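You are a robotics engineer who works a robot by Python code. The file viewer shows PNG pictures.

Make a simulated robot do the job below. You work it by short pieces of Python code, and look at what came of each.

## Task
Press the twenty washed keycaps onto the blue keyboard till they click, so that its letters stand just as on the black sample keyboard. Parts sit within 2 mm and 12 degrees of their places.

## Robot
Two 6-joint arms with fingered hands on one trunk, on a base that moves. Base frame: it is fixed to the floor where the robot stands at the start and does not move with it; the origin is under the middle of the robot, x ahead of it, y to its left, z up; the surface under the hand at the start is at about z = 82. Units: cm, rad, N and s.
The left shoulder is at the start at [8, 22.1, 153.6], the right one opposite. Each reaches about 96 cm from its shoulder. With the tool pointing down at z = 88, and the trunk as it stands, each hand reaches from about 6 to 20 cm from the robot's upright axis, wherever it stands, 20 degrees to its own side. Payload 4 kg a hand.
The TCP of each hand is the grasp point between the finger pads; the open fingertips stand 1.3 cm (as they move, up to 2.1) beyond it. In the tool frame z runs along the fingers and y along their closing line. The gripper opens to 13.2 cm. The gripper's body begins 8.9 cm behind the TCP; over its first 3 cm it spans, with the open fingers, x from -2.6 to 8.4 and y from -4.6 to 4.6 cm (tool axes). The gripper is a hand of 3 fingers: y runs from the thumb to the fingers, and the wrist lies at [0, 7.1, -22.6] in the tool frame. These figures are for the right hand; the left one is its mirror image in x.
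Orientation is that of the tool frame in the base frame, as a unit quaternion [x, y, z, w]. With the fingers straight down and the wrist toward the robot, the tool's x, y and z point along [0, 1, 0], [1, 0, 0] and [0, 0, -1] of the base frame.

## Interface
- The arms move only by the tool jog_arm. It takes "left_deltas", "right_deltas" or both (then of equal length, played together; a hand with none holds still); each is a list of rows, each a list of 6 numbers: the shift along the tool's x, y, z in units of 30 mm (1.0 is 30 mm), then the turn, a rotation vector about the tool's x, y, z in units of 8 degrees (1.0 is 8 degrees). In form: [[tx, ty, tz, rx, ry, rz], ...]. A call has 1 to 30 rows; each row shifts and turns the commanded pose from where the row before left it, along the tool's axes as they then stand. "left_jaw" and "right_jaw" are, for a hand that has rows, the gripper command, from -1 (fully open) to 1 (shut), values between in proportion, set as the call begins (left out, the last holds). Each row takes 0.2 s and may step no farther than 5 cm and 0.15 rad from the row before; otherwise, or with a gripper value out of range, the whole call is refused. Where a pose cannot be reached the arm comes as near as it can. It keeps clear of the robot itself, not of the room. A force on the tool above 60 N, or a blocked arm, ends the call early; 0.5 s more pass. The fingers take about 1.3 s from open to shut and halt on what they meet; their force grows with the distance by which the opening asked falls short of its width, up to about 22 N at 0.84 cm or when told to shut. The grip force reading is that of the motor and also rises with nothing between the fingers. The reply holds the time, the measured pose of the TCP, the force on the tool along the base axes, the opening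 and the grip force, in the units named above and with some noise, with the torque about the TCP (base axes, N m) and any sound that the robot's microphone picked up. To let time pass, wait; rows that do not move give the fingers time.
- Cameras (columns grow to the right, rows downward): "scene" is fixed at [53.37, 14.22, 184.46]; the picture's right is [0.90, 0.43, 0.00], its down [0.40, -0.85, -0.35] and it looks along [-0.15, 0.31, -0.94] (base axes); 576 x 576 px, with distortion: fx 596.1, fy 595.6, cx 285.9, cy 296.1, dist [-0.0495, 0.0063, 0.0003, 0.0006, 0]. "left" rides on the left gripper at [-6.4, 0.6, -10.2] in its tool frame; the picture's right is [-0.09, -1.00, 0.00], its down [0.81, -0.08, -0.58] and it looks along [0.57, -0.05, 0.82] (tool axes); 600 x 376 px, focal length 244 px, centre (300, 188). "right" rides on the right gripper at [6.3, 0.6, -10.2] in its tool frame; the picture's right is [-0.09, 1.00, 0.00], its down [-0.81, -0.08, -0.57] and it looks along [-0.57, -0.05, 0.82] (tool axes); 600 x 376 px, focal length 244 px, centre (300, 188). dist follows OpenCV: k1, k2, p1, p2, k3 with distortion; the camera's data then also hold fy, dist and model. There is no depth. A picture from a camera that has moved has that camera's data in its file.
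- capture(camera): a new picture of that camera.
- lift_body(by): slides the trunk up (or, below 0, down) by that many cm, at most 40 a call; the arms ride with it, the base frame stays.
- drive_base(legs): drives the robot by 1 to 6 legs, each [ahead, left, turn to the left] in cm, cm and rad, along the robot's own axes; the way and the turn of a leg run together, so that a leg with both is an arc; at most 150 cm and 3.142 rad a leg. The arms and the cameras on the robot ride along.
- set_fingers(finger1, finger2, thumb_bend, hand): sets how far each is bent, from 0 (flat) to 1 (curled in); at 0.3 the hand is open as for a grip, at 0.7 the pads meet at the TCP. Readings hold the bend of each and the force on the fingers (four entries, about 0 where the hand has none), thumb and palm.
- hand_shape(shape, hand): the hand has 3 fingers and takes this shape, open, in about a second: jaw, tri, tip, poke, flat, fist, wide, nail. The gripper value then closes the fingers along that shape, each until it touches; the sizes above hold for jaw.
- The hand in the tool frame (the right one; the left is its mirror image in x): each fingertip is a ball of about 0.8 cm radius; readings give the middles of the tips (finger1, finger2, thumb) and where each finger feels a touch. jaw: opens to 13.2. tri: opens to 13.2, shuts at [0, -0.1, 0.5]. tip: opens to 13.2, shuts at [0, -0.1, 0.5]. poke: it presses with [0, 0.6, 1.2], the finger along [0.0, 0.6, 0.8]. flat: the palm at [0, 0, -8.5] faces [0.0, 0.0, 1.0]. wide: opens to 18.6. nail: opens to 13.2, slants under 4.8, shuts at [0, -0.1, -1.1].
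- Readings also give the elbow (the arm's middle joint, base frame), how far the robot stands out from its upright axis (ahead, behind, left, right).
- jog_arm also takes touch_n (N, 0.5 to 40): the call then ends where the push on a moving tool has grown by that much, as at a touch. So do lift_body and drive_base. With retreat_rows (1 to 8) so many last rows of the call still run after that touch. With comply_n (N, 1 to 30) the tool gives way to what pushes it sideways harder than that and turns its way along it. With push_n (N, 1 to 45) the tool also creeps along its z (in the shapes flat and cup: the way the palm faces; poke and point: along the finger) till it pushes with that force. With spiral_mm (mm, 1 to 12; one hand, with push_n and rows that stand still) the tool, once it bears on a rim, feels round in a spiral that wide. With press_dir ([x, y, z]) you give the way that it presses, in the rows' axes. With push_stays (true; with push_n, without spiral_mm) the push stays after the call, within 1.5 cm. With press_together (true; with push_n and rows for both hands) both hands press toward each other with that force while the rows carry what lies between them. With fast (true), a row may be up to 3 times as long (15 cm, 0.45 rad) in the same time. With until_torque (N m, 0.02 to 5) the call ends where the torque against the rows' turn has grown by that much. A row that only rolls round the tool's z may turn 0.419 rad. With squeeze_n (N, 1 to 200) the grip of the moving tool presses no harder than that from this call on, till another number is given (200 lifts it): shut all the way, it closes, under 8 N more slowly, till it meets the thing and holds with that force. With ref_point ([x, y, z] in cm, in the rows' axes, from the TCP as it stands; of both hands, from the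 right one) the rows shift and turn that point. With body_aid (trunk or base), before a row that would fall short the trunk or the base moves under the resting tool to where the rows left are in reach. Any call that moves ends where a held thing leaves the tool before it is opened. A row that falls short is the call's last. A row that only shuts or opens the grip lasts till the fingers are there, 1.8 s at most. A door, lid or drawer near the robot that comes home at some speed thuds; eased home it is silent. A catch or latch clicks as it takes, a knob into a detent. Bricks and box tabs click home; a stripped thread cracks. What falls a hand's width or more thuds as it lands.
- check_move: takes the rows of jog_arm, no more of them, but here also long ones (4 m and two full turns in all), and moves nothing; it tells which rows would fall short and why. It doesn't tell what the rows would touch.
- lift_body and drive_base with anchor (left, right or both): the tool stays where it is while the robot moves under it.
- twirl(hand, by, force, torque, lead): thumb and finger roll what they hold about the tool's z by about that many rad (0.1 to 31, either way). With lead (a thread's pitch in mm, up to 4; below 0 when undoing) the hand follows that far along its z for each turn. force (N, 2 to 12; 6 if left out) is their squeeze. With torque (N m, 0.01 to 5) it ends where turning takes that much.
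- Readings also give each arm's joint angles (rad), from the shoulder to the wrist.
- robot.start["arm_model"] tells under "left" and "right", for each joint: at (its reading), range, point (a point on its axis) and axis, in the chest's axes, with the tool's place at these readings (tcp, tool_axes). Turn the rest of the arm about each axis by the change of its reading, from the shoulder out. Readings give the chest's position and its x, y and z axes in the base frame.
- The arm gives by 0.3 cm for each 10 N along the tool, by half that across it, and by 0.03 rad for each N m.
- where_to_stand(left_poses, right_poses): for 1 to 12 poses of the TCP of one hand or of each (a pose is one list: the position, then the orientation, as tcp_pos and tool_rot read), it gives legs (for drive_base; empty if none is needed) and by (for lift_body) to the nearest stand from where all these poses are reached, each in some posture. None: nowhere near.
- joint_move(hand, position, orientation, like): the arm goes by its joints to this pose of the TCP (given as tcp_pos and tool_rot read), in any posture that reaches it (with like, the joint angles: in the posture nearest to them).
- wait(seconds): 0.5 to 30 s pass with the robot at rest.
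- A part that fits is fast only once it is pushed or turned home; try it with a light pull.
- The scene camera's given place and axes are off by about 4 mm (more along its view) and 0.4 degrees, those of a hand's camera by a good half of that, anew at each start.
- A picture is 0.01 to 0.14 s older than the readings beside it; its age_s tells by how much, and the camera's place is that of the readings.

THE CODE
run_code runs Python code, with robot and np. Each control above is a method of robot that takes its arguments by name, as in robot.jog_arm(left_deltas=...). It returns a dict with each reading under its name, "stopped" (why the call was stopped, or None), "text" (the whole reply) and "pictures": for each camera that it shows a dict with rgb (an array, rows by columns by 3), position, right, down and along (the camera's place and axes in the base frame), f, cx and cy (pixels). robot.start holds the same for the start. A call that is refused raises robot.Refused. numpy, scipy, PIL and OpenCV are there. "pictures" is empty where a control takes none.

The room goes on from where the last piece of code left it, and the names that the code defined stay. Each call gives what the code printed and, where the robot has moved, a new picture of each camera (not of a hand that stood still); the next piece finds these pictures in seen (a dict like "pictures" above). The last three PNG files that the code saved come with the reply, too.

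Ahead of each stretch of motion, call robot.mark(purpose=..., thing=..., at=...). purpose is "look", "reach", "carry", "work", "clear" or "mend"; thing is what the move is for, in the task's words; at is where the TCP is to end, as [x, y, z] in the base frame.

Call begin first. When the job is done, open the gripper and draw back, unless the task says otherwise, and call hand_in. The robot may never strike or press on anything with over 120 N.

Request:
begin()

```text
The code runs in /workdir/runs/start0.
clock: 0.0
left_tcp_pos: [25.4, 74.18, 102.57]
left_tool_rot: [0.707, 0.707, -0.001, 0.0]
left_contact_force: [0.3, 0.0, -0.2]
left_torque: [0.01, -0.01, 0.02]
left_opening: 13.18
left_grasp_force: 0.2
left_shape: jaw
left_bend: [0.3, 0.3, 0.3]
left_finger forces: [0.0, 0.0, 0.1, 0.1, 0.0, 0.0]
left_fingertips: [[-1.18, 7.35, 0.44], [1.23, 7.41, 0.53], [0.01, -7.52, 0.4]]
left_joint angles: [1.134, 0.546, 0.0, 1.189, -0.684, -1.974, -1.335]
left_elbow: [17.67, 42.64, 123.69]
right_tcp_pos: [60.44, 7.08, 102.75]
right_tool_rot: [0.707, 0.708, -0.002, -0.001]
right_contact_force: [1.0, -1.2, -0.2]
right_torque: [0.02, 0.0, 0.04]
right_opening: 13.2
right_grasp_force: 0.0
right_shape: jaw
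right_bend: [0.3, 0.3, 0.3]
right_finger forces: [0.0, 0.0, 0.1, 0.0, 0.1, 0.0]
right_fingertips: [[1.26, 7.35, 0.49], [-1.2, 7.42, 0.55], [0.0, -7.55, 0.35]]
right_joint angles: [-0.454, 0.958, 0.0, 0.438, 0.318, -2.019, 0.499]
right_elbow: [37.48, -7.48, 135.22]
trunk travel left (down, up): [-78.9, 5.1]
robot x, y, heading: [0.14, 0.29, -0.005]
stands out: [74.1, 29.0, 79.0, 31.3]
chest position: [0.34, 0.35, 153.52]
chest axes: [[1.0, 0.0, -0.0027], [0.0, 1.0, -0.0022], [0.0027, 0.0022, 1.0]]
at 0 s; pictures: scene, right, left
```

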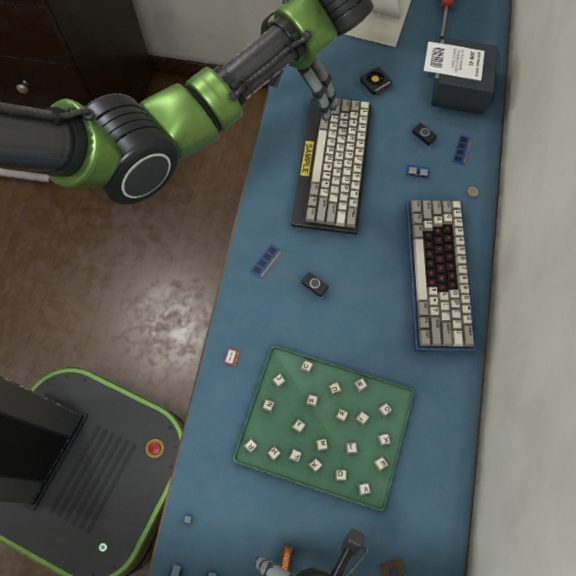

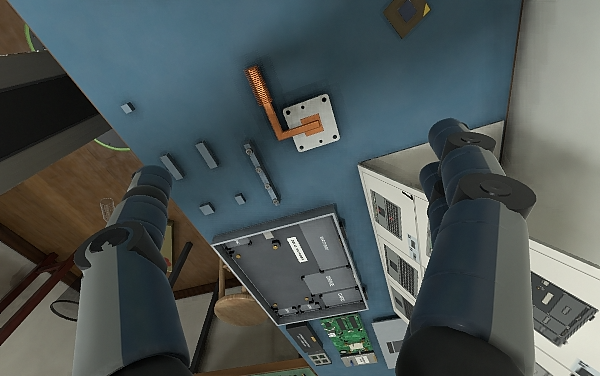

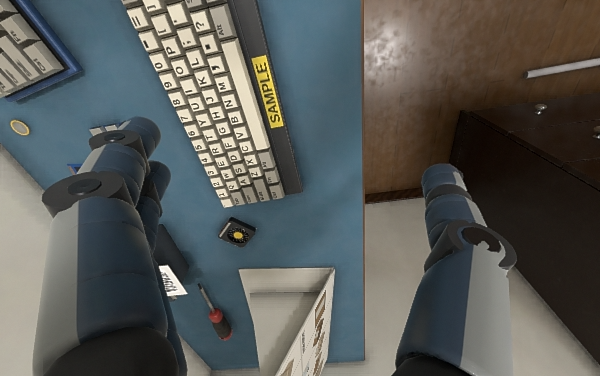

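```python
from PIL import Image
import cv2, json
print(robot.start.keys())
print(robot.start['text'])
print(json.dumps(robot.start['arm_model'],default=lambda o:np.array(o).tolist()))
for k,p in robot.start['pictures'].items():
    print(k,{a:(b if a!='rgb' else b.shape) for a,b in p.items()})
S=robot.start['pictures']['scene']['rgb']
def crop(im,x0,y0,x1,y1,s,name):
    Image.fromarray(im[y0:y1,x0:x1]).resize(((x1-x0)*s,(y1-y0)*s),Image.LANCZOS).save(name)
crop(S,225,335,425,520,5,'tray.png')
crop(S,390,190,490,360,6,'blue.png')
crop(S,280,85,390,245,6,'sample.png')
print([x for x in dir(robot) if not x.startswith('_')])
```

```text
dict_keys(['stopped', 'text', 'clock', 'left_tcp_pos', 'left_tool_rot', 'left_contact_force', 'left_torque', 'left_opening', 'left_grasp_force', 'left_shape', 'left_bend', 'left_finger forces', 'left_fingertips', 'left_joint angles', 'left_elbow', 'right_tcp_pos', 'right_tool_rot', 'right_contact_force', 'right_torque', 'right_opening', 'right_grasp_force', 'right_shape', 'right_bend', 'right_finger forces', 'right_fingertips', 'right_joint angles', 'right_elbow', 'trunk travel left (down, up)', 'robot x, y, heading', 'stands out', 'chest position', 'chest axes', 'pictures', 'arm_model'])
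clock: 0.0
left_tcp_pos: [25.4, 74.18, 102.57]
left_tool_rot: [0.707, 0.707, -0.001, 0.0]
left_contact_force: [0.3, 0.0, -0.2]
left_torque: [0.01, -0.01, 0.02]
left_opening: 13.18
left_grasp_force: 0.2
left_shape: jaw
left_bend: [0.3, 0.3, 0.3]
left_finger forces: [0.0, 0.0, 0.1, 0.1, 0.0, 0.0]
left_fingertips: [[-1.18, 7.35, 0.44], [1.23, 7.41, 0.53], [0.01, -7.52, 0.4]]
left_joint angles: [1.134, 0.546, 0.0, 1.189, -0.684, -1.974, -1.335]
left_elbow: [17.67, 42.64, 123.69]
right_tcp_pos: [60.44, 7.08, 102.75]
right_tool_rot: [0.707, 0.708, -0.002, -0.001]
right_contact_force: [1.0, -1.2, -0.2]
right_torque: [0.02, 0.0, 0.04]
right_opening: 13.2
right_grasp_force: 0.0
right_shape: jaw
right_bend: [0.3, 0.3, 0.3]
right_finger forces: [0.0, 0.0, 0.1, 0.0, 0.1, 0.0]
right_fingertips: [[1.26, 7.35, 0.49], [-1.2, 7.42, 0.55], [0.0, -7.55, 0.35]]
right_joint angles: [-0.454, 0.958, 0.0, 0.438, 0.318, -2.019, 0.499]
right_elbow: [37.48, -7.48, 135.22]
trunk travel left (down, up): [-78.9, 5.1]
robot x, y, heading: [0.14, 0.29, -0.005]
stands out: [74.1, 29.0, 79.0, 31.3]
chest position: [0.34, 0.35, 153.52]
chest axes: [[1.0, 0.0, -0.0027], [0.0, 1.0, -0.0022], [0.0027, 0.0022, 1.0]]
{"left": {"at": [1.13481, 0.54699, 0.0, 1.18805, -0.68487, -1.97344, -1.3343], "range": [[-1.8675, 1.8675], [-1.15192, 2.16421], [0.0, 0.0], [0.03491, 2.56563], [-2.86234, 2.86234], [-2.00713, 2.00713], [-3.00197, 3.00197]], "point": [[7.56, 21.71, 10.44], [7.59, 21.74, 0.08], [10.08, 27.06, -9.51], [17.27, 42.42, -29.9], [22.1, 52.78, -31.82], [31.78, 73.57, -27.94], [27.3, 73.58, -33.32]], "axis": [[-0.0027, -0.0022, 1.0], [0.9064, -0.4223, 0.0015], [0.0, 0.0, 0.0], [0.9064, -0.4223, 0.0015], [-0.4162, -0.8939, -0.1666], [0.7474, -0.232, -0.6225], [0.6395, -0.0026, 0.7688]], "slides": [false, false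, false, false, false, false, false], "tcp": [24.81, 73.64, -50.53], "tool_axes": [[-0.0001, 1.0, 0.0035], [1.0, 0.0001, 0.0043], [0.0043, 0.0035, -1.0]]}, "right": {"at": [-0.45396, 0.95853, 0.0, 0.43755, 0.31835, -2.02022, 0.49951], "range": [[-1.8675, 1.8675], [-1.15192, 2.16421], [0.0, 0.0], [0.03491, 2.56563], [-2.86234, 2.86234], [-2.00713, 2.00713], [-3.00197, 3.00197]], "point": [[7.56, -22.45, 10.35], [7.59, -22.43, -0.02], [15.88, -18.38, -6.45], [37.18, -7.98, -18.35], [46.29, -3.53, -23.96], [66.88, 6.52, -27.92], [62.4, 6.54, -33.3]], "axis": [[0.0027, 0.0022, -1.0], [0.4385, -0.8987, -0.0008], [0.0, 0.0, 0.0], [0.4385, -0.8987, -0.0008], [0.8855, 0.4322, -0.1706], [0.3683, -0.8767, -0.3093], [-0.6397, 0.0024, -0.7686]], "slides": [false, false, false, false, false, false, false], "tcp": [59.9, 6.6, -50.51], "tool_axes": [[-0.0002, 1.0, 0.0032], [1.0, 0.0002, 0.004], [0.004, 0.0032, -1.0]]}}
scene {'position': array([ 53.37,  14.22, 184.46]), 'right': array([0.9033, 0.429 , 0.    ]), 'down': array([ 0.4024, -0.8473, -0.3466]), 'along': array([-0.1487,  0.3131, -0.938 ]), 'f': 596.1, 'cx': 285.9, 'cy': 296.1, 'fy': 595.6, 'dist': array([-0.0495,  0.0063,  0.0003,  0.0006,  0.    ]), 'model': 'radial', 'age_s': 0.056, 'rgb': (576, 576, 3)}
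right {'position': array([ 61.02,  13.46, 113.  ]), 'right': array([ 9.958e-01, -9.180e-02, -3.000e-04]), 'down': array([-0.0748, -0.8125,  0.5781]), 'along': array([-0.0533, -0.5757, -0.816 ]), 'f': 243.7, 'cx': 300.0, 'cy': 188.0, 'age_s': 0.052, 'rgb': (376, 600, 3)}
left {'position': array([ 25.92,  67.69, 112.71]), 'right': array([-0.9957, -0.0926,  0.0023]), 'down': array([-0.0745,  0.8147,  0.5751]), 'along': array([-0.0551,  0.5724, -0.8181]), 'f': 243.7, 'cx': 300.0, 'cy': 188.0, 'age_s': 0.019, 'rgb': (376, 600, 3)}
['Refused', 'start']
at 0 s; pictures: tray.png, blue.png, sample.png
```

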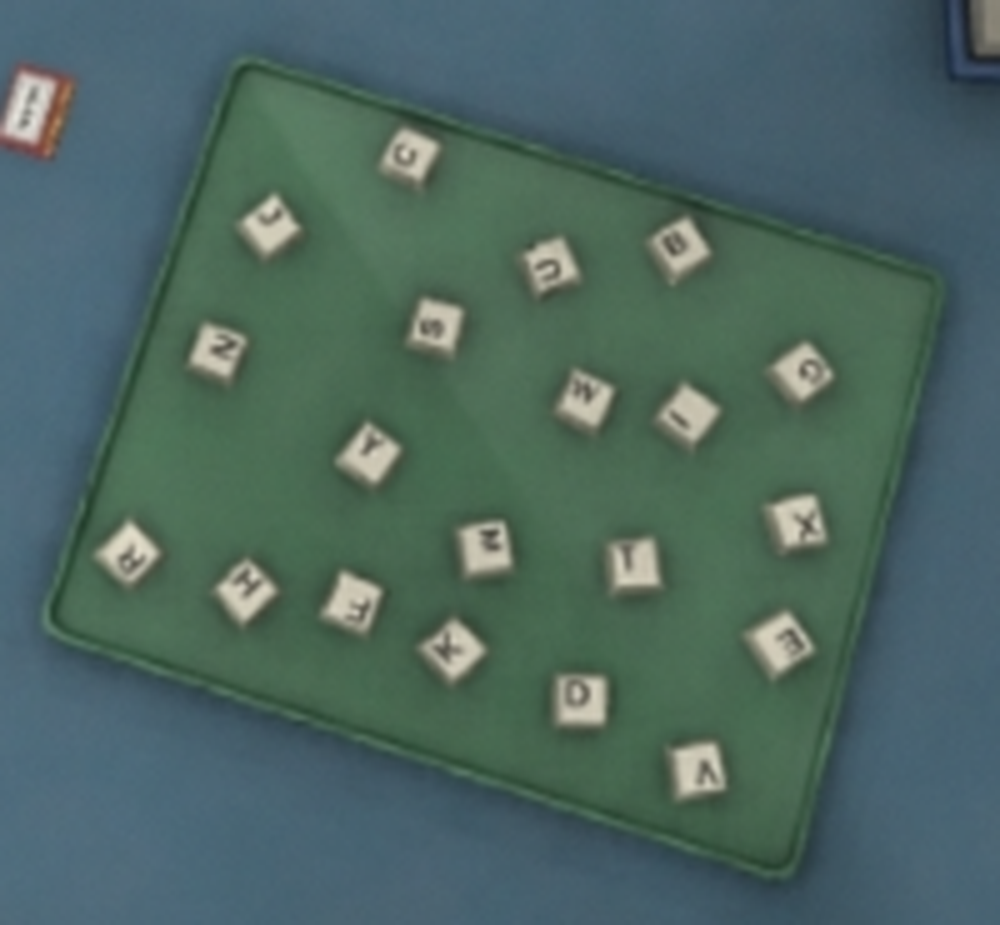

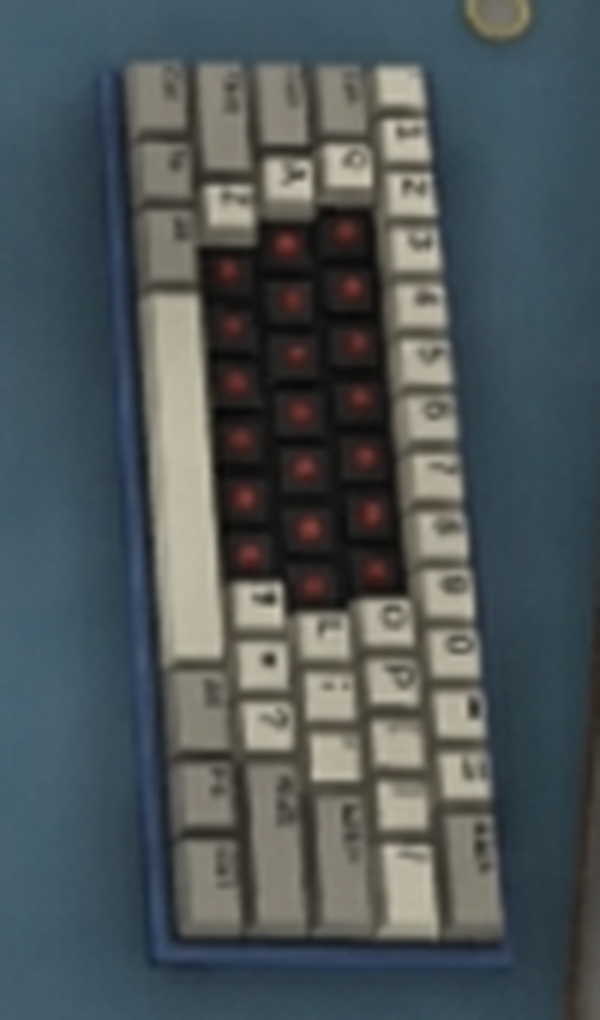

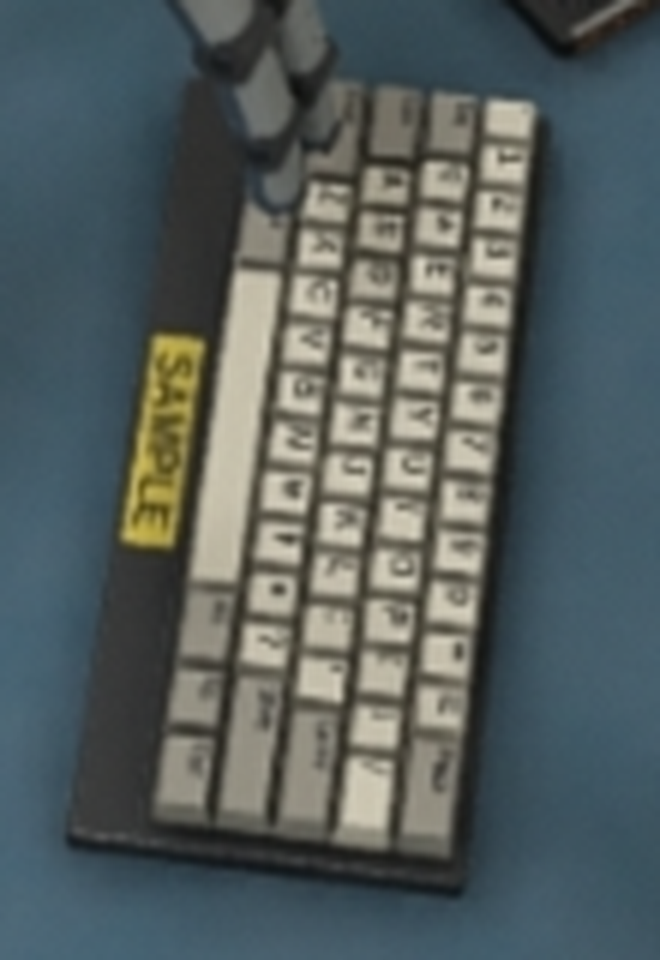

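```python
L=robot.start['pictures']['left']['rgb']
im=Image.fromarray(L[0:220,110:320]).resize((1050,1100),Image.LANCZOS).rotate(-108,expand=True,resample=Image.BICUBIC)
im.save('sampleL.png')
def ray(p,uv):
    uv=np.atleast_2d(np.array(uv,float))
    if 'dist' in p:
        K=np.array([[p['f'],0,p['cx']],[0,p['fy'],p['cy']],[0,0,1]])
        n=cv2.undistortPoints(uv.reshape(-1,1,2),K,np.array(p['dist'])).reshape(-1,2)
    else:
        n=(uv-[p['cx'],p['cy']])/p['f']
    return n[:,:1]*p['right']+n[:,1:]*p['down']+p['along']
def bp(p,uv,z):
    d=ray(p,uv); t=(z-p['position'][2])/d[:,2]
    return p['position']+d*t[:,None]
def proj(p,X):
    X=np.atleast_2d(np.array(X,float))-p['position']
    c=np.stack([X@p['right'],X@p['down'],X@p['along']],1)
    x=c[:,0]/c[:,2];y=c[:,1]/c[:,2]
    if 'dist' in p:
        k1,k2,p1,p2,k3=p['dist'];r2=x*x+y*y
        q=1+k1*r2+k2*r2*r2+k3*r2**3
        x,y=x*q+2*p1*x*y+p2*(r2+2*x*x),y*q+p1*(r2+2*y*y)+2*p2*x*y
        return np.stack([x*p['f']+p['cx'],y*p['fy']+p['cy']],1)
    return np.stack([x*p['f']+p['cx'],y*p['f']+p['cy']],1)
P0=robot.start['pictures']
sc=P0['scene']
def ortho(p,x0,x1,y0,y1,z,res,rgb=None):
    # picture: up=+x, left=+y
    xs=np.arange(x1,x0,-res); ys=np.arange(y1,y0,-res)
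    X,Y=np.meshgrid(xs,ys,indexing='ij')
    uv=proj(p,np.stack([X.ravel(),Y.ravel(),np.full(X.size,z)],1)).astype(np.float32)
    return cv2.remap(p['rgb'] if rgb is None else rgb,uv[:,0].reshape(X.shape),uv[:,1].reshape(X.shape),cv2.INTER_CUBIC)
o=ortho(sc,-10,90,-5,110,82.5,0.1)
o=o.copy()
for x in range(-10,91,10):
    r=int((90-x)/0.1); cv2.line(o,(0,r),(o.shape[1],r),(255,255,0),1); cv2.putText(o,str(x),(2,r-2),0,0.5,(255,255,0))
for y in range(0,111,10):
    c=int((110-y)/0.1); cv2.line(o,(c,0),(c,o.shape[0]),(255,255,0),1); cv2.putText(o,str(y),(c+2,15),0,0.5,(255,255,0))
Image.fromarray(o).save('ortho.png')
```

```text
at 0 s; pictures: sampleL.png, ortho.png
```

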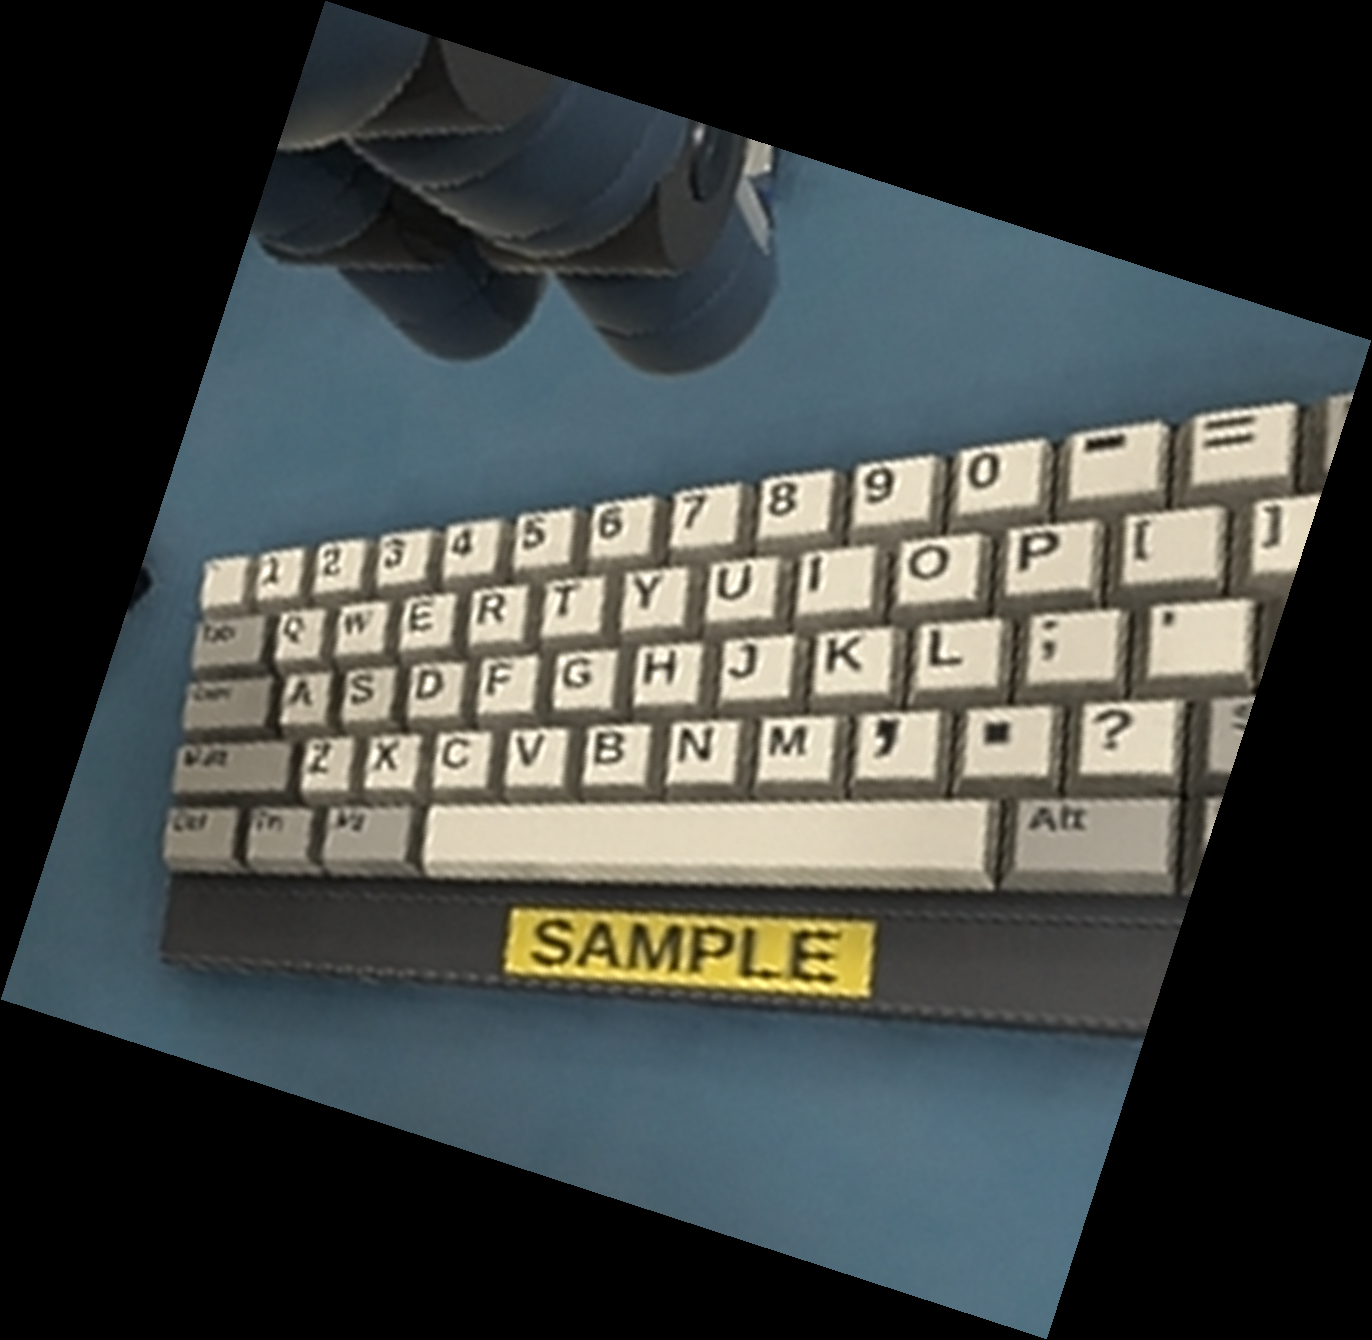

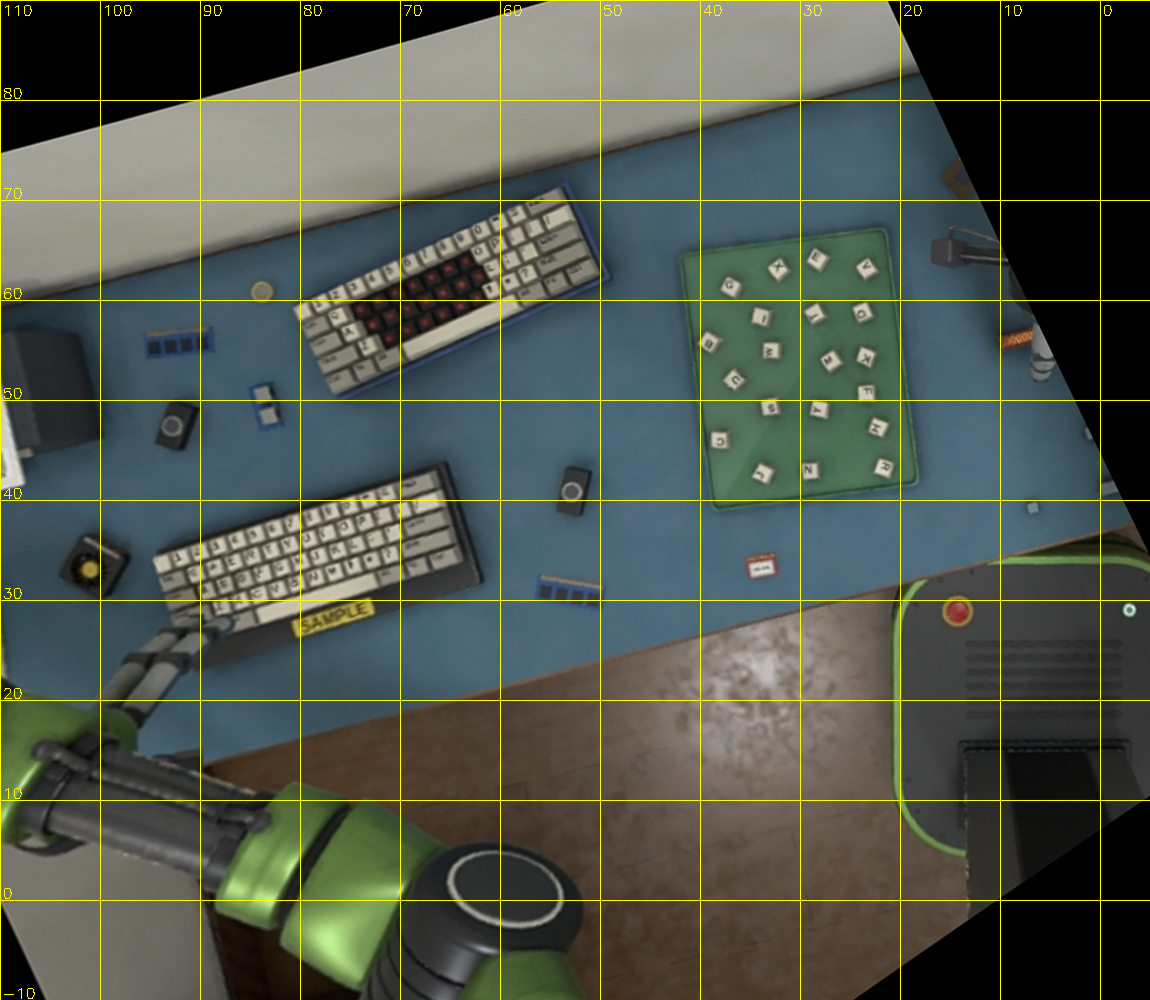

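```python
from scipy.spatial.transform import Rotation as Rot
from scipy.optimize import least_squares
AM=robot.start['arm_model']
def rodr(a,t):
    a=np.array(a,float);n=np.linalg.norm(a)
    if n<1e-6: return np.eye(3)
    a=a/n;K=np.array([[0,-a[2],a[1]],[a[2],0,-a[0]],[-a[1],a[0],0]])
    return np.eye(3)+np.sin(t)*K+(1-np.cos(t))*K@K
def fk(h,q,full=False):
    m=AM[h];R=np.eye(3);t=np.zeros(3);ax=[];pt=[]
    for i in range(7):
        p=np.array(m['point'][i]);a=np.array(m['axis'][i])
        ax.append(R@a);pt.append(R@p+t)
        Ri=rodr(a,q[i]-m['at'][i])
        t=t+R@(p-Ri@p);R=R@Ri
    P=R@np.array(m['tcp'])+t;RR=R@np.array(m['tool_axes']).T
    return (P,RR,np.array(ax),np.array(pt)) if full else (P,RR)
IDX=[0,1,3,4,5,6]
def ik(h,P,R,q0,it=40,lim=True):
    q=np.array(q0,float);rg=np.array(AM[h]['range'])
    for k in range(it):
        p,r,ax,pt=fk(h,q,True)
        e=np.r_[P-p,Rot.from_matrix(R@r.T).as_rotvec()*30]
        if np.linalg.norm(e)<0.01: break
        J=np.array([np.r_[np.cross(ax[i],p-pt[i]),ax[i]*30] for i in IDX]).T
        dq=np.linalg.solve(J.T@J+0.5*np.eye(6),J.T@e)
        dq*=min(1,0.4/np.abs(dq).max())
        q[IDX]+=dq
        if lim:q=np.clip(q,rg[:,0],rg[:,1])
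    return q,np.linalg.norm(e)
def Rdown(yaw):
    # yaw = heading of tool y in base frame
    c,s=np.cos(yaw),np.sin(yaw)
    return np.array([[-s,c,0],[c,s,0],[0,0,-1]]).T
print(Rdown(0))
def margin(h,q):
    rg=np.array(AM[h]['range'])
    return min(min(q[i]-rg[i,0],rg[i,1]-q[i]) for i in IDX)
import time
t=time.time()
h='left'
for dz in [-45,-35,-25,-15]:
  for r in [30,40,50,60]:
    P=np.array([7.6+r,21.7,dz])
    q0,e=ik(h,P,Rdown(0),[0,0.5,0,1.2,0,-1.9,0],100)
    s=''
    out={}
    for sg in (1,-1):
        q=q0.copy()
        for y in range(0,271,15):
            q,e=ik(h,P,Rdown(np.radians(sg*y)),q)
            out[sg*y]=(e<0.1,margin(h,q))
    print(dz,r,''.join(('#' if out[y][1]>0.1 else '+') if out[y][0] else '.' for y in range(-270,271,15)),np.round(q0,2))
print(time.time()-t)
```

```text
[[-0.  1.  0.]
 [ 1.  0.  0.]
 [ 0.  0. -1.]]
-45 30 .......####+.............+####....... [ 0.18  0.17  0.    2.57  0.36 -2.01  0.21]
-45 40 .......####+.............+####....... [ 0.01  0.34  0.    2.26  0.04 -2.01  0.03]
-45 50 .......#####+...........+#####....... [-0.    0.58  0.    1.49  0.01 -2.01  0.01]
-45 60 .......######+.........+######....... [-0.    0.96  0.    0.62  0.   -2.01  0.  ]
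-35 30 ...........................+......... [ 0.04  0.62  0.    1.78  2.86 -2.01  2.82]
-35 40 .......+#+.................+#+....... [ 0.29  0.69  0.    1.8   1.41 -2.01  1.18]
-35 50 .......+##+...............###+....... [ 0.14  0.74  0.    1.9   0.49 -2.01  0.38]
-35 60 .......#####+...........+####+....... [-0.    0.99  0.    0.99  0.   -2.01  0.  ]
-25 30 ..................................... [ 0.    0.67  0.    2.05  2.86 -2.01  2.96]
-25 40 ..................................... [ 0.15  0.98  0.    1.4   2.12 -2.01  2.01]
-25 50 .......++...................++....... [ 0.23  1.02  0.    1.49  1.15 -2.01  0.97]
-25 60 .......+##+...............+##+....... [ 0.    1.12  0.    1.26  0.01 -2.01  0.01]
-15 30 ..................................... [-0.01  0.84  0.    2.12  2.86 -2.01  3.  ]
-15 40 ..................................... [ 0.01  1.11  0.    1.48  2.86 -2.01  2.92]
-15 50 ..................................... [ 0.22  1.28  0.    1.19  1.41 -2.01  1.24]
-15 60 .......+++.................+++....... [ 0.07  1.35  0.    1.23  0.31 -2.01  0.26]
21.25934672355652
at 0 s; pictures: none, as the robot has not moved
```

```python
np.set_printoptions(precision=3,suppress=True,linewidth=160)
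for h in ('left','right'):
    P,R,ax,pt=fk(h,np.zeros(7),True)
    print(h,P,R,ax,pt,sep='\n')
ims=[]
for i in range(12):
    r=robot.capture(camera='scene'); ims.append(r['pictures']['scene']['rgb'].astype(np.float32))
print(r['text'])
Savg=np.mean(ims,0)
o=ortho(sc,38,68,17,43,82.9,0.025,np.clip(Savg,0,255).astype(np.uint8))
Image.fromarray(o).save('tray.png')
o=ortho(sc,48,76,46,84,84.5,0.03,np.clip(Savg,0,255).astype(np.uint8))
Image.fromarray(o).save('blue.png')
Image.fromarray(np.clip(Savg,0,255).astype(np.uint8)).resize((1152,1152),Image.LANCZOS).save('scene2.png')
```

```text
left
[ 16.927  21.95  -93.424]
[[-0.     0.764  0.645]
 [ 1.    -0.001  0.002]
 [ 0.002  0.645 -0.764]]
[[-0.003 -0.002  1.   ]
 [-0.    -1.    -0.002]
 [ 0.     0.     0.   ]
 [-0.    -1.    -0.002]
 [-0.003 -0.002  1.   ]
 [ 0.    -1.    -0.002]
 [-0.003 -0.002  1.   ]]
[[  7.56   21.71   10.44 ]
 [  7.595  21.734   0.08 ]
 [  7.619  21.763 -11.166]
 [ 11.488  21.821 -37.403]
 [  7.72   21.846 -48.365]
 [  7.787  21.9   -71.623]
 [  7.796  21.917 -78.624]]
right
[ 16.933 -22.221 -93.517]
[[ 0.     0.764  0.645]
 [ 1.    -0.002  0.001]
 [ 0.002  0.645 -0.764]]
[[ 0.003  0.002 -1.   ]
 [-0.    -1.    -0.002]
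 [ 0.     0.     0.   ]
 [-0.    -1.    -0.002]
 [ 0.003  0.002 -1.   ]
 [-0.    -1.    -0.002]
 [ 0.003  0.002 -1.   ]]
[[  7.56  -22.45   10.35 ]
 [  7.589 -22.431  -0.02 ]
 [  7.621 -22.406 -11.266]
 [ 11.488 -22.352 -37.505]
 [  7.718 -22.327 -48.462]
 [  7.785 -22.274 -71.714]
 [  7.804 -22.255 -78.715]]
taken
at 0 s; pictures: tray.png, blue.png, scene2.png
```

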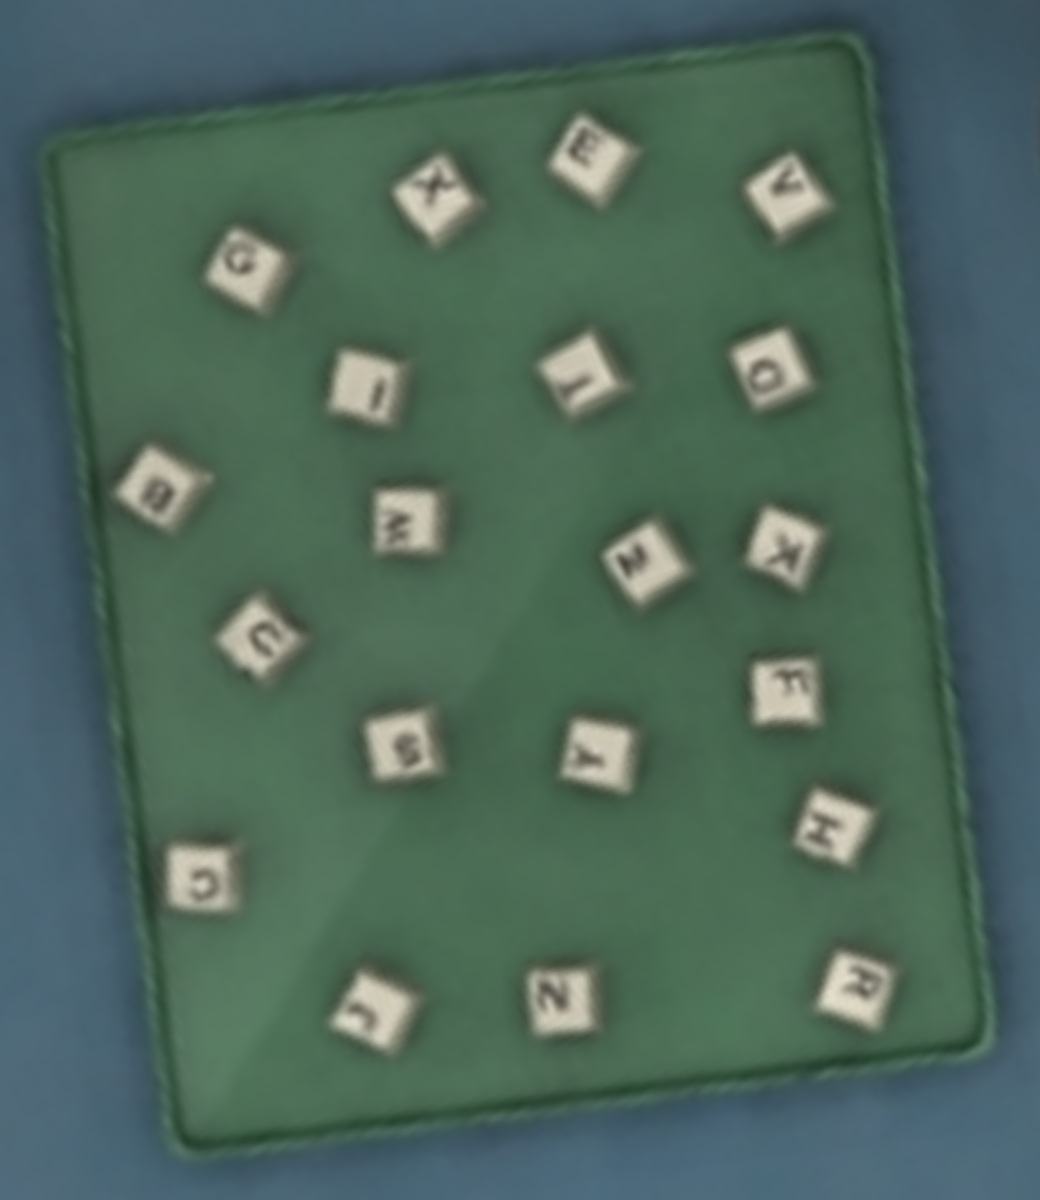

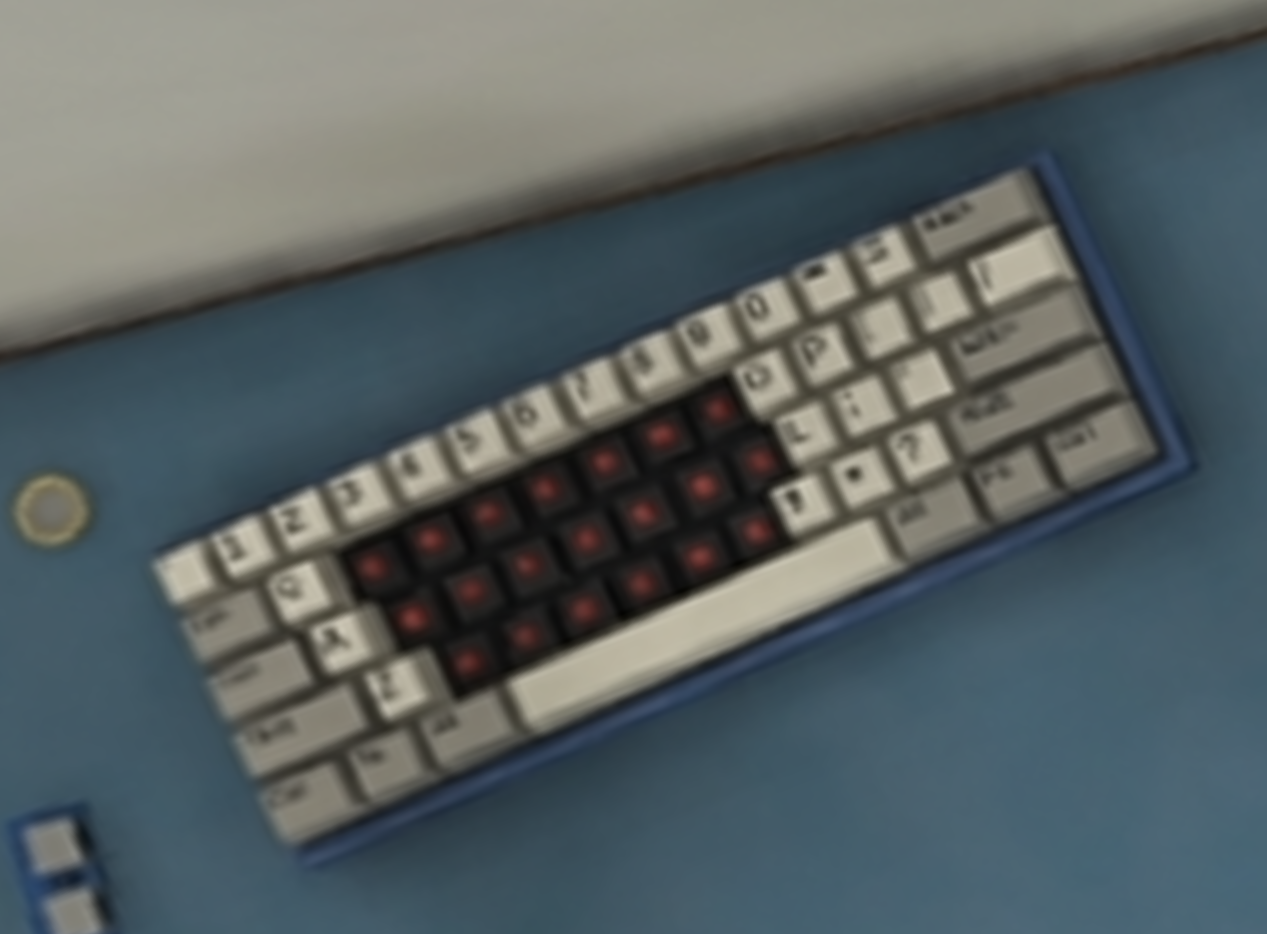

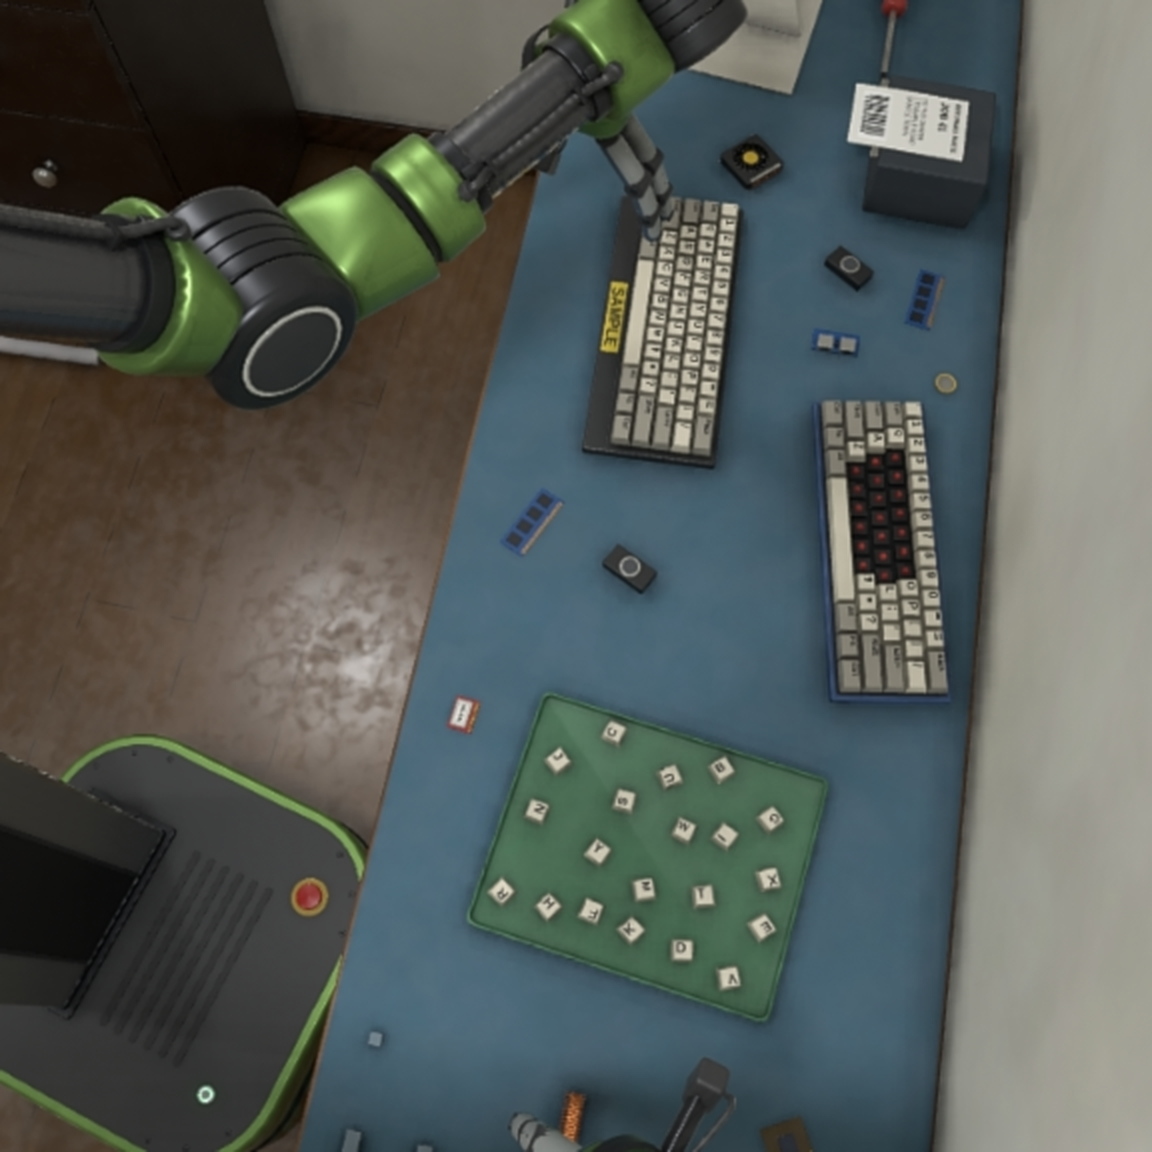

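```python
R0z=np.array([[0,0.7645,0.6446],[1,0,0],[0,0.6446,-0.7645]])
def Rz(a): c,s=np.cos(a),np.sin(a); return np.array([[c,-s,0],[s,c,0],[0,0,1]])
def Ry(a): c,s=np.cos(a),np.sin(a); return np.array([[c,0,s],[0,1,0],[-s,0,c]])
def wrap(a): return (a+np.pi)%(2*np.pi)-np.pi
def aik(P,R,h='left',branch=-1):
    sg=1 if h=='left' else -1
    Sh=np.array([7.6,21.73 if sg>0 else -22.43,0.05])
    w=P+R@np.array([0,7.07,-22.55])-Sh
    q1=np.arctan2(w[1],w[0]);r=np.hypot(w[0],w[1]);l1,l2=37.67,34.43
    c=(r*r+w[2]**2-l1*l1-l2*l2)/(2*l1*l2)
    if abs(c)>1: return None
    g=np.arccos(c);q4=g+0.2116
    q2=np.arctan2(r,-w[2])-np.arctan2(l2*np.sin(g),l1+l2*np.cos(g))-0.101
    M=(Rz(q1)@Ry(-q2-q4)).T@R@R0z.T
    b=np.arccos(np.clip(M[2,2],-1,1))
    q5=np.arctan2(M[1,2],M[0,2]);q7=np.arctan2(M[2,1],-M[2,0]);q6=-b
    if branch>0: q5,q6,q7=wrap(q5+np.pi),b,wrap(q7+np.pi)
    return np.array([sg*q1,q2,0,q4,sg*q5,q6,sg*q7])
for h in ('left','right'):
    print(aik(np.array(AM[h]['tcp']),np.array(AM[h]['tool_axes']).T,h),AM[h]['at'])
print('yaw -180..180 step 10')
for dz in [-72,-68,-64,-60,-56,-52]:
  for r in [30,35,40,45,50,55,60]:
    s=''
    for y in range(-180,181,10):
        q=aik(np.array([7.6+r,21.7,dz]),Rdown(np.radians(y)))
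        if q is None: s+=' '
        else:
            m=margin('left',q); s+='#' if m>0.08 and q[3]>0.45 else '+' if m>0 else '.'
    print(dz,r,'|'+s+'|')
  print()
```

```text
[ 1.134  0.55   0.     1.189 -0.686 -1.975 -1.335] [1.13481, 0.54699, 0.0, 1.18805, -0.68487, -1.97344, -1.3343]
[-0.454  0.963  0.     0.432  0.32  -2.018  0.499] [-0.45396, 0.95853, 0.0, 0.43755, 0.31835, -2.02022, 0.49951]
yaw -180..180 step 10
-72 30 |.##############++...++##############.|
-72 35 |.##############+++++++##############.|
-72 40 |.###################################.|
-72 45 |.################+++################.|
-72 50 |.##########               ##########.|
-72 55 |.#####+                       +#####.|
-72 60 |                                     |

-68 30 |.############+.........+############.|
-68 35 |.############+.........+############.|
-68 40 |.#############+.......+#############.|
-68 45 |.###############+++++###############.|
-68 50 |.#############+       +#############.|
-68 55 |.########+                 +########.|
-68 60 |.####+                         +####.|

-64 30 |.###########+...........+###########.|
-64 35 |.###########+...........+###########.|
-64 40 |.###########+...........+###########.|
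-64 45 |.############+.........+############.|
-64 50 |.##############+++++++##############.|
-64 55 |.###########+           +###########.|
-64 60 |.#######                     #######.|

-60 30 |.##########..............+##########.|
-60 35 |.##########+.............+##########.|
-60 40 |.##########+.............+##########.|
-60 45 |.###########+...........+###########.|
-60 50 |.############+.........+############.|
-60 55 |.##############+     +##############.|
-60 60 |.#########                 #########.|

-56 30 |.#########+...............+#########.|
-56 35 |.#########+...............+#########.|
-56 40 |.#########+...............+#########.|
-56 45 |.##########+.............+##########.|
-56 50 |.##########+.............+##########.|
-56 55 |.############+.........+############.|
-56 60 |.###########+           +###########.|

-52 30 |.########+.................+########.|
-52 35 |.########+.................+#######+.|
-52 40 |.+#######+.................+#######+.|
-52 45 |.+########+...............+########+.|
-52 50 |.+########+...............+########+.|
-52 55 |.+#########+.............+#########+.|
-52 60 |.#############+       +############+.|
at 0 s; pictures: none, as the robot has not moved
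```

```python
from scipy import ndimage as ndi
S8=np.clip(Savg,0,255).astype(np.uint8)
res=0.025
o=ortho(sc,38,68,17,43,83.0,res,S8).astype(float)
names={'G':(248,270),'X':(437,200),'E':(592,160),'V':(787,197),'I':(367,386),'T':(581,372),'D':(771,368),'B':(160,488),'W':(408,520),'M':(644,562),'K':(786,548),'U':(260,638),'F':(786,690),'S':(402,746),'Y':(600,755),'H':(834,827),'C':(201,877),'J':(375,1011),'N':(562,1001),'R':(856,989)}
red=o[...,0]
lab,n=ndi.label(ndi.binary_fill_holes(red>140))
caps={}
tiles=[]
for k,(u,v) in names.items():
    l=lab[v,u]; m=(lab==l).astype(np.uint8)
    cs,_=cv2.findContours(m,cv2.RETR_EXTERNAL,cv2.CHAIN_APPROX_NONE)
    hull=cv2.convexHull(cs[0]); m=cv2.fillConvexPoly(np.zeros_like(m),hull,1)
    vv,uu=np.nonzero(m); cu,cv_=uu.mean(),vv.mean()
    zc=(-(vv-cv_))+1j*(-(uu-cu))
    a=(np.angle(-(zc**4).sum()))/4
    me=ndi.binary_erosion(m,iterations=5); w=np.clip(190-red,0,None)*me
    V,U=np.indices(m.shape); off=(-(w*(V-cv_)).sum()+1j*(-(w*(U-cu)).sum()))/w.sum()
    c=[a+i*np.pi/2 for i in range(4)]
    up=wrap(max(c,key=lambda t:np.cos(np.angle(off)-t-np.pi/4)))
    caps[k]=dict(x=68-cv_*res,y=43-cu*res,up=up)
    print(k,round(caps[k]['x'],2),round(caps[k]['y'],2),round(np.degrees(up)),round(np.degrees(wrap(np.angle(off)-up))),round(np.sqrt(m.sum())*res,2))
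    M=cv2.getRotationMatrix2D((cu,cv_),-np.degrees(up),2); M[:,2]+=[100-cu,100-cv_]
    tiles.append(cv2.warpAffine(o,M,(200,200)))
Image.fromarray(np.vstack([np.hstack(tiles[i*5:i*5+5]) for i in range(4)]).astype(np.uint8)).save('caps.png')
for z in (20,30,40): print(z,bp(sc,[(86,415),(34,508),(182,435),(70,368)],z))
```

```text
G 53.01 30.01 -90 59 27.93
X 63.07 32.14 -51 47 1.5
E 64.05 28.25 -32 60 1.53
V 63.14 23.36 -56 54 1.48
I 58.35 33.87 167 70 1.48
T 58.67 28.5 120 33 1.45
D 53.01 30.01 -90 59 27.93
B 55.84 39.04 146 41 1.5
W 53.01 30.01 -90 59 27.93
M 53.95 26.89 34 49 1.5
K 54.37 23.41 157 43 1.47
U 52.05 36.55 -133 50 1.46
F 50.71 23.39 -87 57 1.49
S 49.38 32.97 -170 43 1.48
Y 49.16 28.03 80 33 1.5
H 47.34 22.18 68 41 1.49
C 46.06 37.99 179 45 1.5
J 42.73 33.65 63 46 1.52
N 42.99 28.97 4 47 1.48
R 43.29 21.61 -108 49 1.52
20 [[ -7.526  13.833  20.   ]
 [ -7.137 -13.177  20.   ]
 [ 19.059  20.604  20.   ]
 [-18.698  23.193  20.   ]]
30 [[ -3.824  13.857  30.   ]
 [ -3.458 -11.511  30.   ]
 [ 21.145  20.216  30.   ]
 [-14.316  22.647  30.   ]]
40 [[-0.121 13.88  40.   ]
 [ 0.221 -9.845 40.   ]
 [23.231 19.828 40.   ]
 [-9.933 22.101 40.   ]]
at 0 s; pictures: caps.png
```

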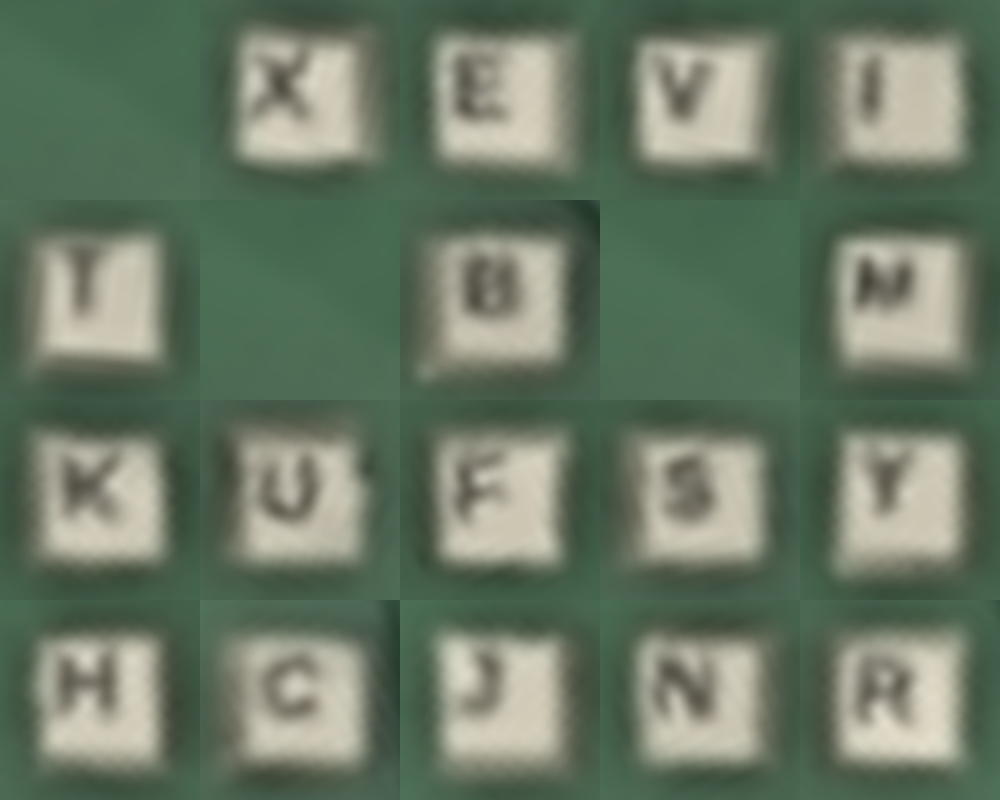

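```python
lab,n=ndi.label(red>130)
tiles=[]
for k in 'GDW':
    u,v=names[k]
    l=np.bincount(lab[v-20:v+20,u-20:u+20].ravel())[1:].argmax()+1; m=(lab==l).astype(np.uint8)
    cs,_=cv2.findContours(m,cv2.RETR_EXTERNAL,cv2.CHAIN_APPROX_NONE)
    hull=cv2.convexHull(cs[0]); m=cv2.fillConvexPoly(np.zeros_like(m),hull,1)
    vv,uu=np.nonzero(m); cu,cv_=uu.mean(),vv.mean()
    zc=(-(vv-cv_))+1j*(-(uu-cu))
    a=(np.angle(-(zc**4).sum()))/4
    me=ndi.binary_erosion(m,iterations=5); w=np.clip(190-red,0,None)*me
    V,U=np.indices(m.shape); off=(-(w*(V-cv_)).sum()+1j*(-(w*(U-cu)).sum()))/w.sum()
    c=[a+i*np.pi/2 for i in range(4)]
    up=wrap(max(c,key=lambda t:np.cos(np.angle(off)-t-np.pi/4)))
    caps[k]=dict(x=68-cv_*res,y=43-cu*res,up=up)
    print(k,round(caps[k]['x'],2),round(caps[k]['y'],2),round(np.degrees(up)))
    M=cv2.getRotationMatrix2D((cu,cv_),-np.degrees(up),2); M[:,2]+=[100-cu,100-cv_]
    tiles.append(cv2.warpAffine(o,M,(200,200)))
Image.fromarray(np.hstack(tiles).astype(np.uint8)).save('caps.png')
# keyboard grid: u right, v up, in key units, origin at G
GRID={}
for i,k in enumerate('WERTYUI'): GRID[k]=(i-3.25,1)
for i,k in enumerate('SDFGHJK'): GRID[k]=(i-3,0)
for i,k in enumerate('XCVBNM'): GRID[k]=(i-2.5,-1)
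pix={'W':(372,568),'E':(432,540),'R':(490,514),'T':(546,490),'Y':(604,463),'U':(662,436),'I':(716,410),'S':(413,618),'D':(470,592),'F':(527,566),'G':(588,540),'H':(645,513),'J':(703,487),'K':(760,461),'X':(467,662),'C':(526,636),'V':(583,610),'B':(641,584),'N':(700,557),'M':(756,531)}
A=np.array([[1,-GRID[k][0]*1j+GRID[k][1]] for k in pix]);b=np.array([(76-v*0.03)+1j*(84-u*0.03) for u,v in pix.values()])
s,*_=np.linalg.lstsq(A,b,rcond=None);print(s[0],abs(s[1]),np.degrees(np.angle(s[1])),np.abs(A@s-b).max())
kb0=dict(x=s[0].real,y=s[0].imag,up=np.angle(s[1]))
def keypos(k,kb,pitch=1.905):
    c=kb['x']+1j*kb['y']+pitch*np.exp(1j*kb['up'])*(GRID[k][1]-1j*GRID[k][0]);return np.array([c.real,c.imag])
def feas(sh,zc,xy,z,yaw):
    q=aik(np.array([xy[0]-sh[0]+7.6,xy[1]-sh[1]+21.73,z-zc]),Rdown(yaw))
    if q is None: return -1
    return min(2.007-abs(q[5]),3.0-abs(q[6]),2.86-abs(q[4]),(q[3]-0.35)*0.5)
best=[]
for sx in range(6,26,2):
  for sy in range(30,72,3):
    for zc in (138,141,144,147,150,153,156):
        ok=[]
        for k,c in caps.items():
            m=min(min(feas((sx,sy),zc,keypos(k,kb0),z,kb0['up']-np.pi/2) for z in (85,89)),min(feas((sx,sy),zc,(c['x'],c['y']),z,c['up']-np.pi/2) for z in (82.5,87)))
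            ok.append(m>0.03)
        best.append((sum(ok),sx,sy,zc,''.join(k for k,o_ in zip(caps,ok) if not o_)))
best.sort(reverse=True)
for b_ in best[:30]:print(b_)
```

```text
G 61.29 36.83 -28
D 58.82 23.73 114
W 55.0 32.82 90
(59.81518969555036+66.40790163934426j) 1.8995045061892413 24.406427195835022 0.08411808772312324
(np.int64(16), 24, 57, 156, 'DMJN')
(np.int64(16), 20, 36, 156, 'WYHJ')
(np.int64(16), 18, 42, 156, 'WYHJ')
(np.int64(16), 18, 39, 156, 'WYHJ')
(np.int64(15), 24, 54, 156, 'WMYJN')
(np.int64(15), 24, 42, 156, 'WMYHJ')
(np.int64(15), 24, 39, 156, 'WMYHJ')
(np.int64(15), 24, 36, 156, 'WMYHJ')
(np.int64(15), 22, 54, 156, 'DMYJN')
(np.int64(15), 22, 45, 156, 'WMYHJ')
(np.int64(15), 22, 42, 156, 'WMYHJ')
(np.int64(15), 22, 39, 156, 'WMYHJ')
(np.int64(15), 22, 36, 156, 'WMYHJ')
(np.int64(15), 22, 33, 156, 'TWYHJ')
(np.int64(15), 20, 48, 156, 'WMYHJ')
(np.int64(15), 20, 45, 156, 'WMYHJ')
(np.int64(15), 20, 42, 156, 'WMYHJ')
(np.int64(15), 20, 39, 156, 'WMYHJ')
(np.int64(15), 20, 33, 156, 'EWYHJ')
(np.int64(15), 18, 51, 156, 'EDYHJ')
(np.int64(15), 18, 48, 156, 'DWYHJ')
(np.int64(15), 18, 45, 156, 'DWYHJ')
(np.int64(15), 18, 42, 153, 'WMYHJ')
(np.int64(15), 18, 39, 153, 'WMYHJ')
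(np.int64(15), 18, 36, 156, 'EWYHJ')
(np.int64(15), 16, 45, 156, 'DWYHJ')
(np.int64(15), 16, 42, 156, 'DWYHJ')
(np.int64(15), 16, 42, 153, 'WMYHJ')
(np.int64(15), 16, 39, 153, 'WMYHJ')
(np.int64(15), 14, 39, 153, 'WMYHJ')
at 0 s; pictures: caps.png
```

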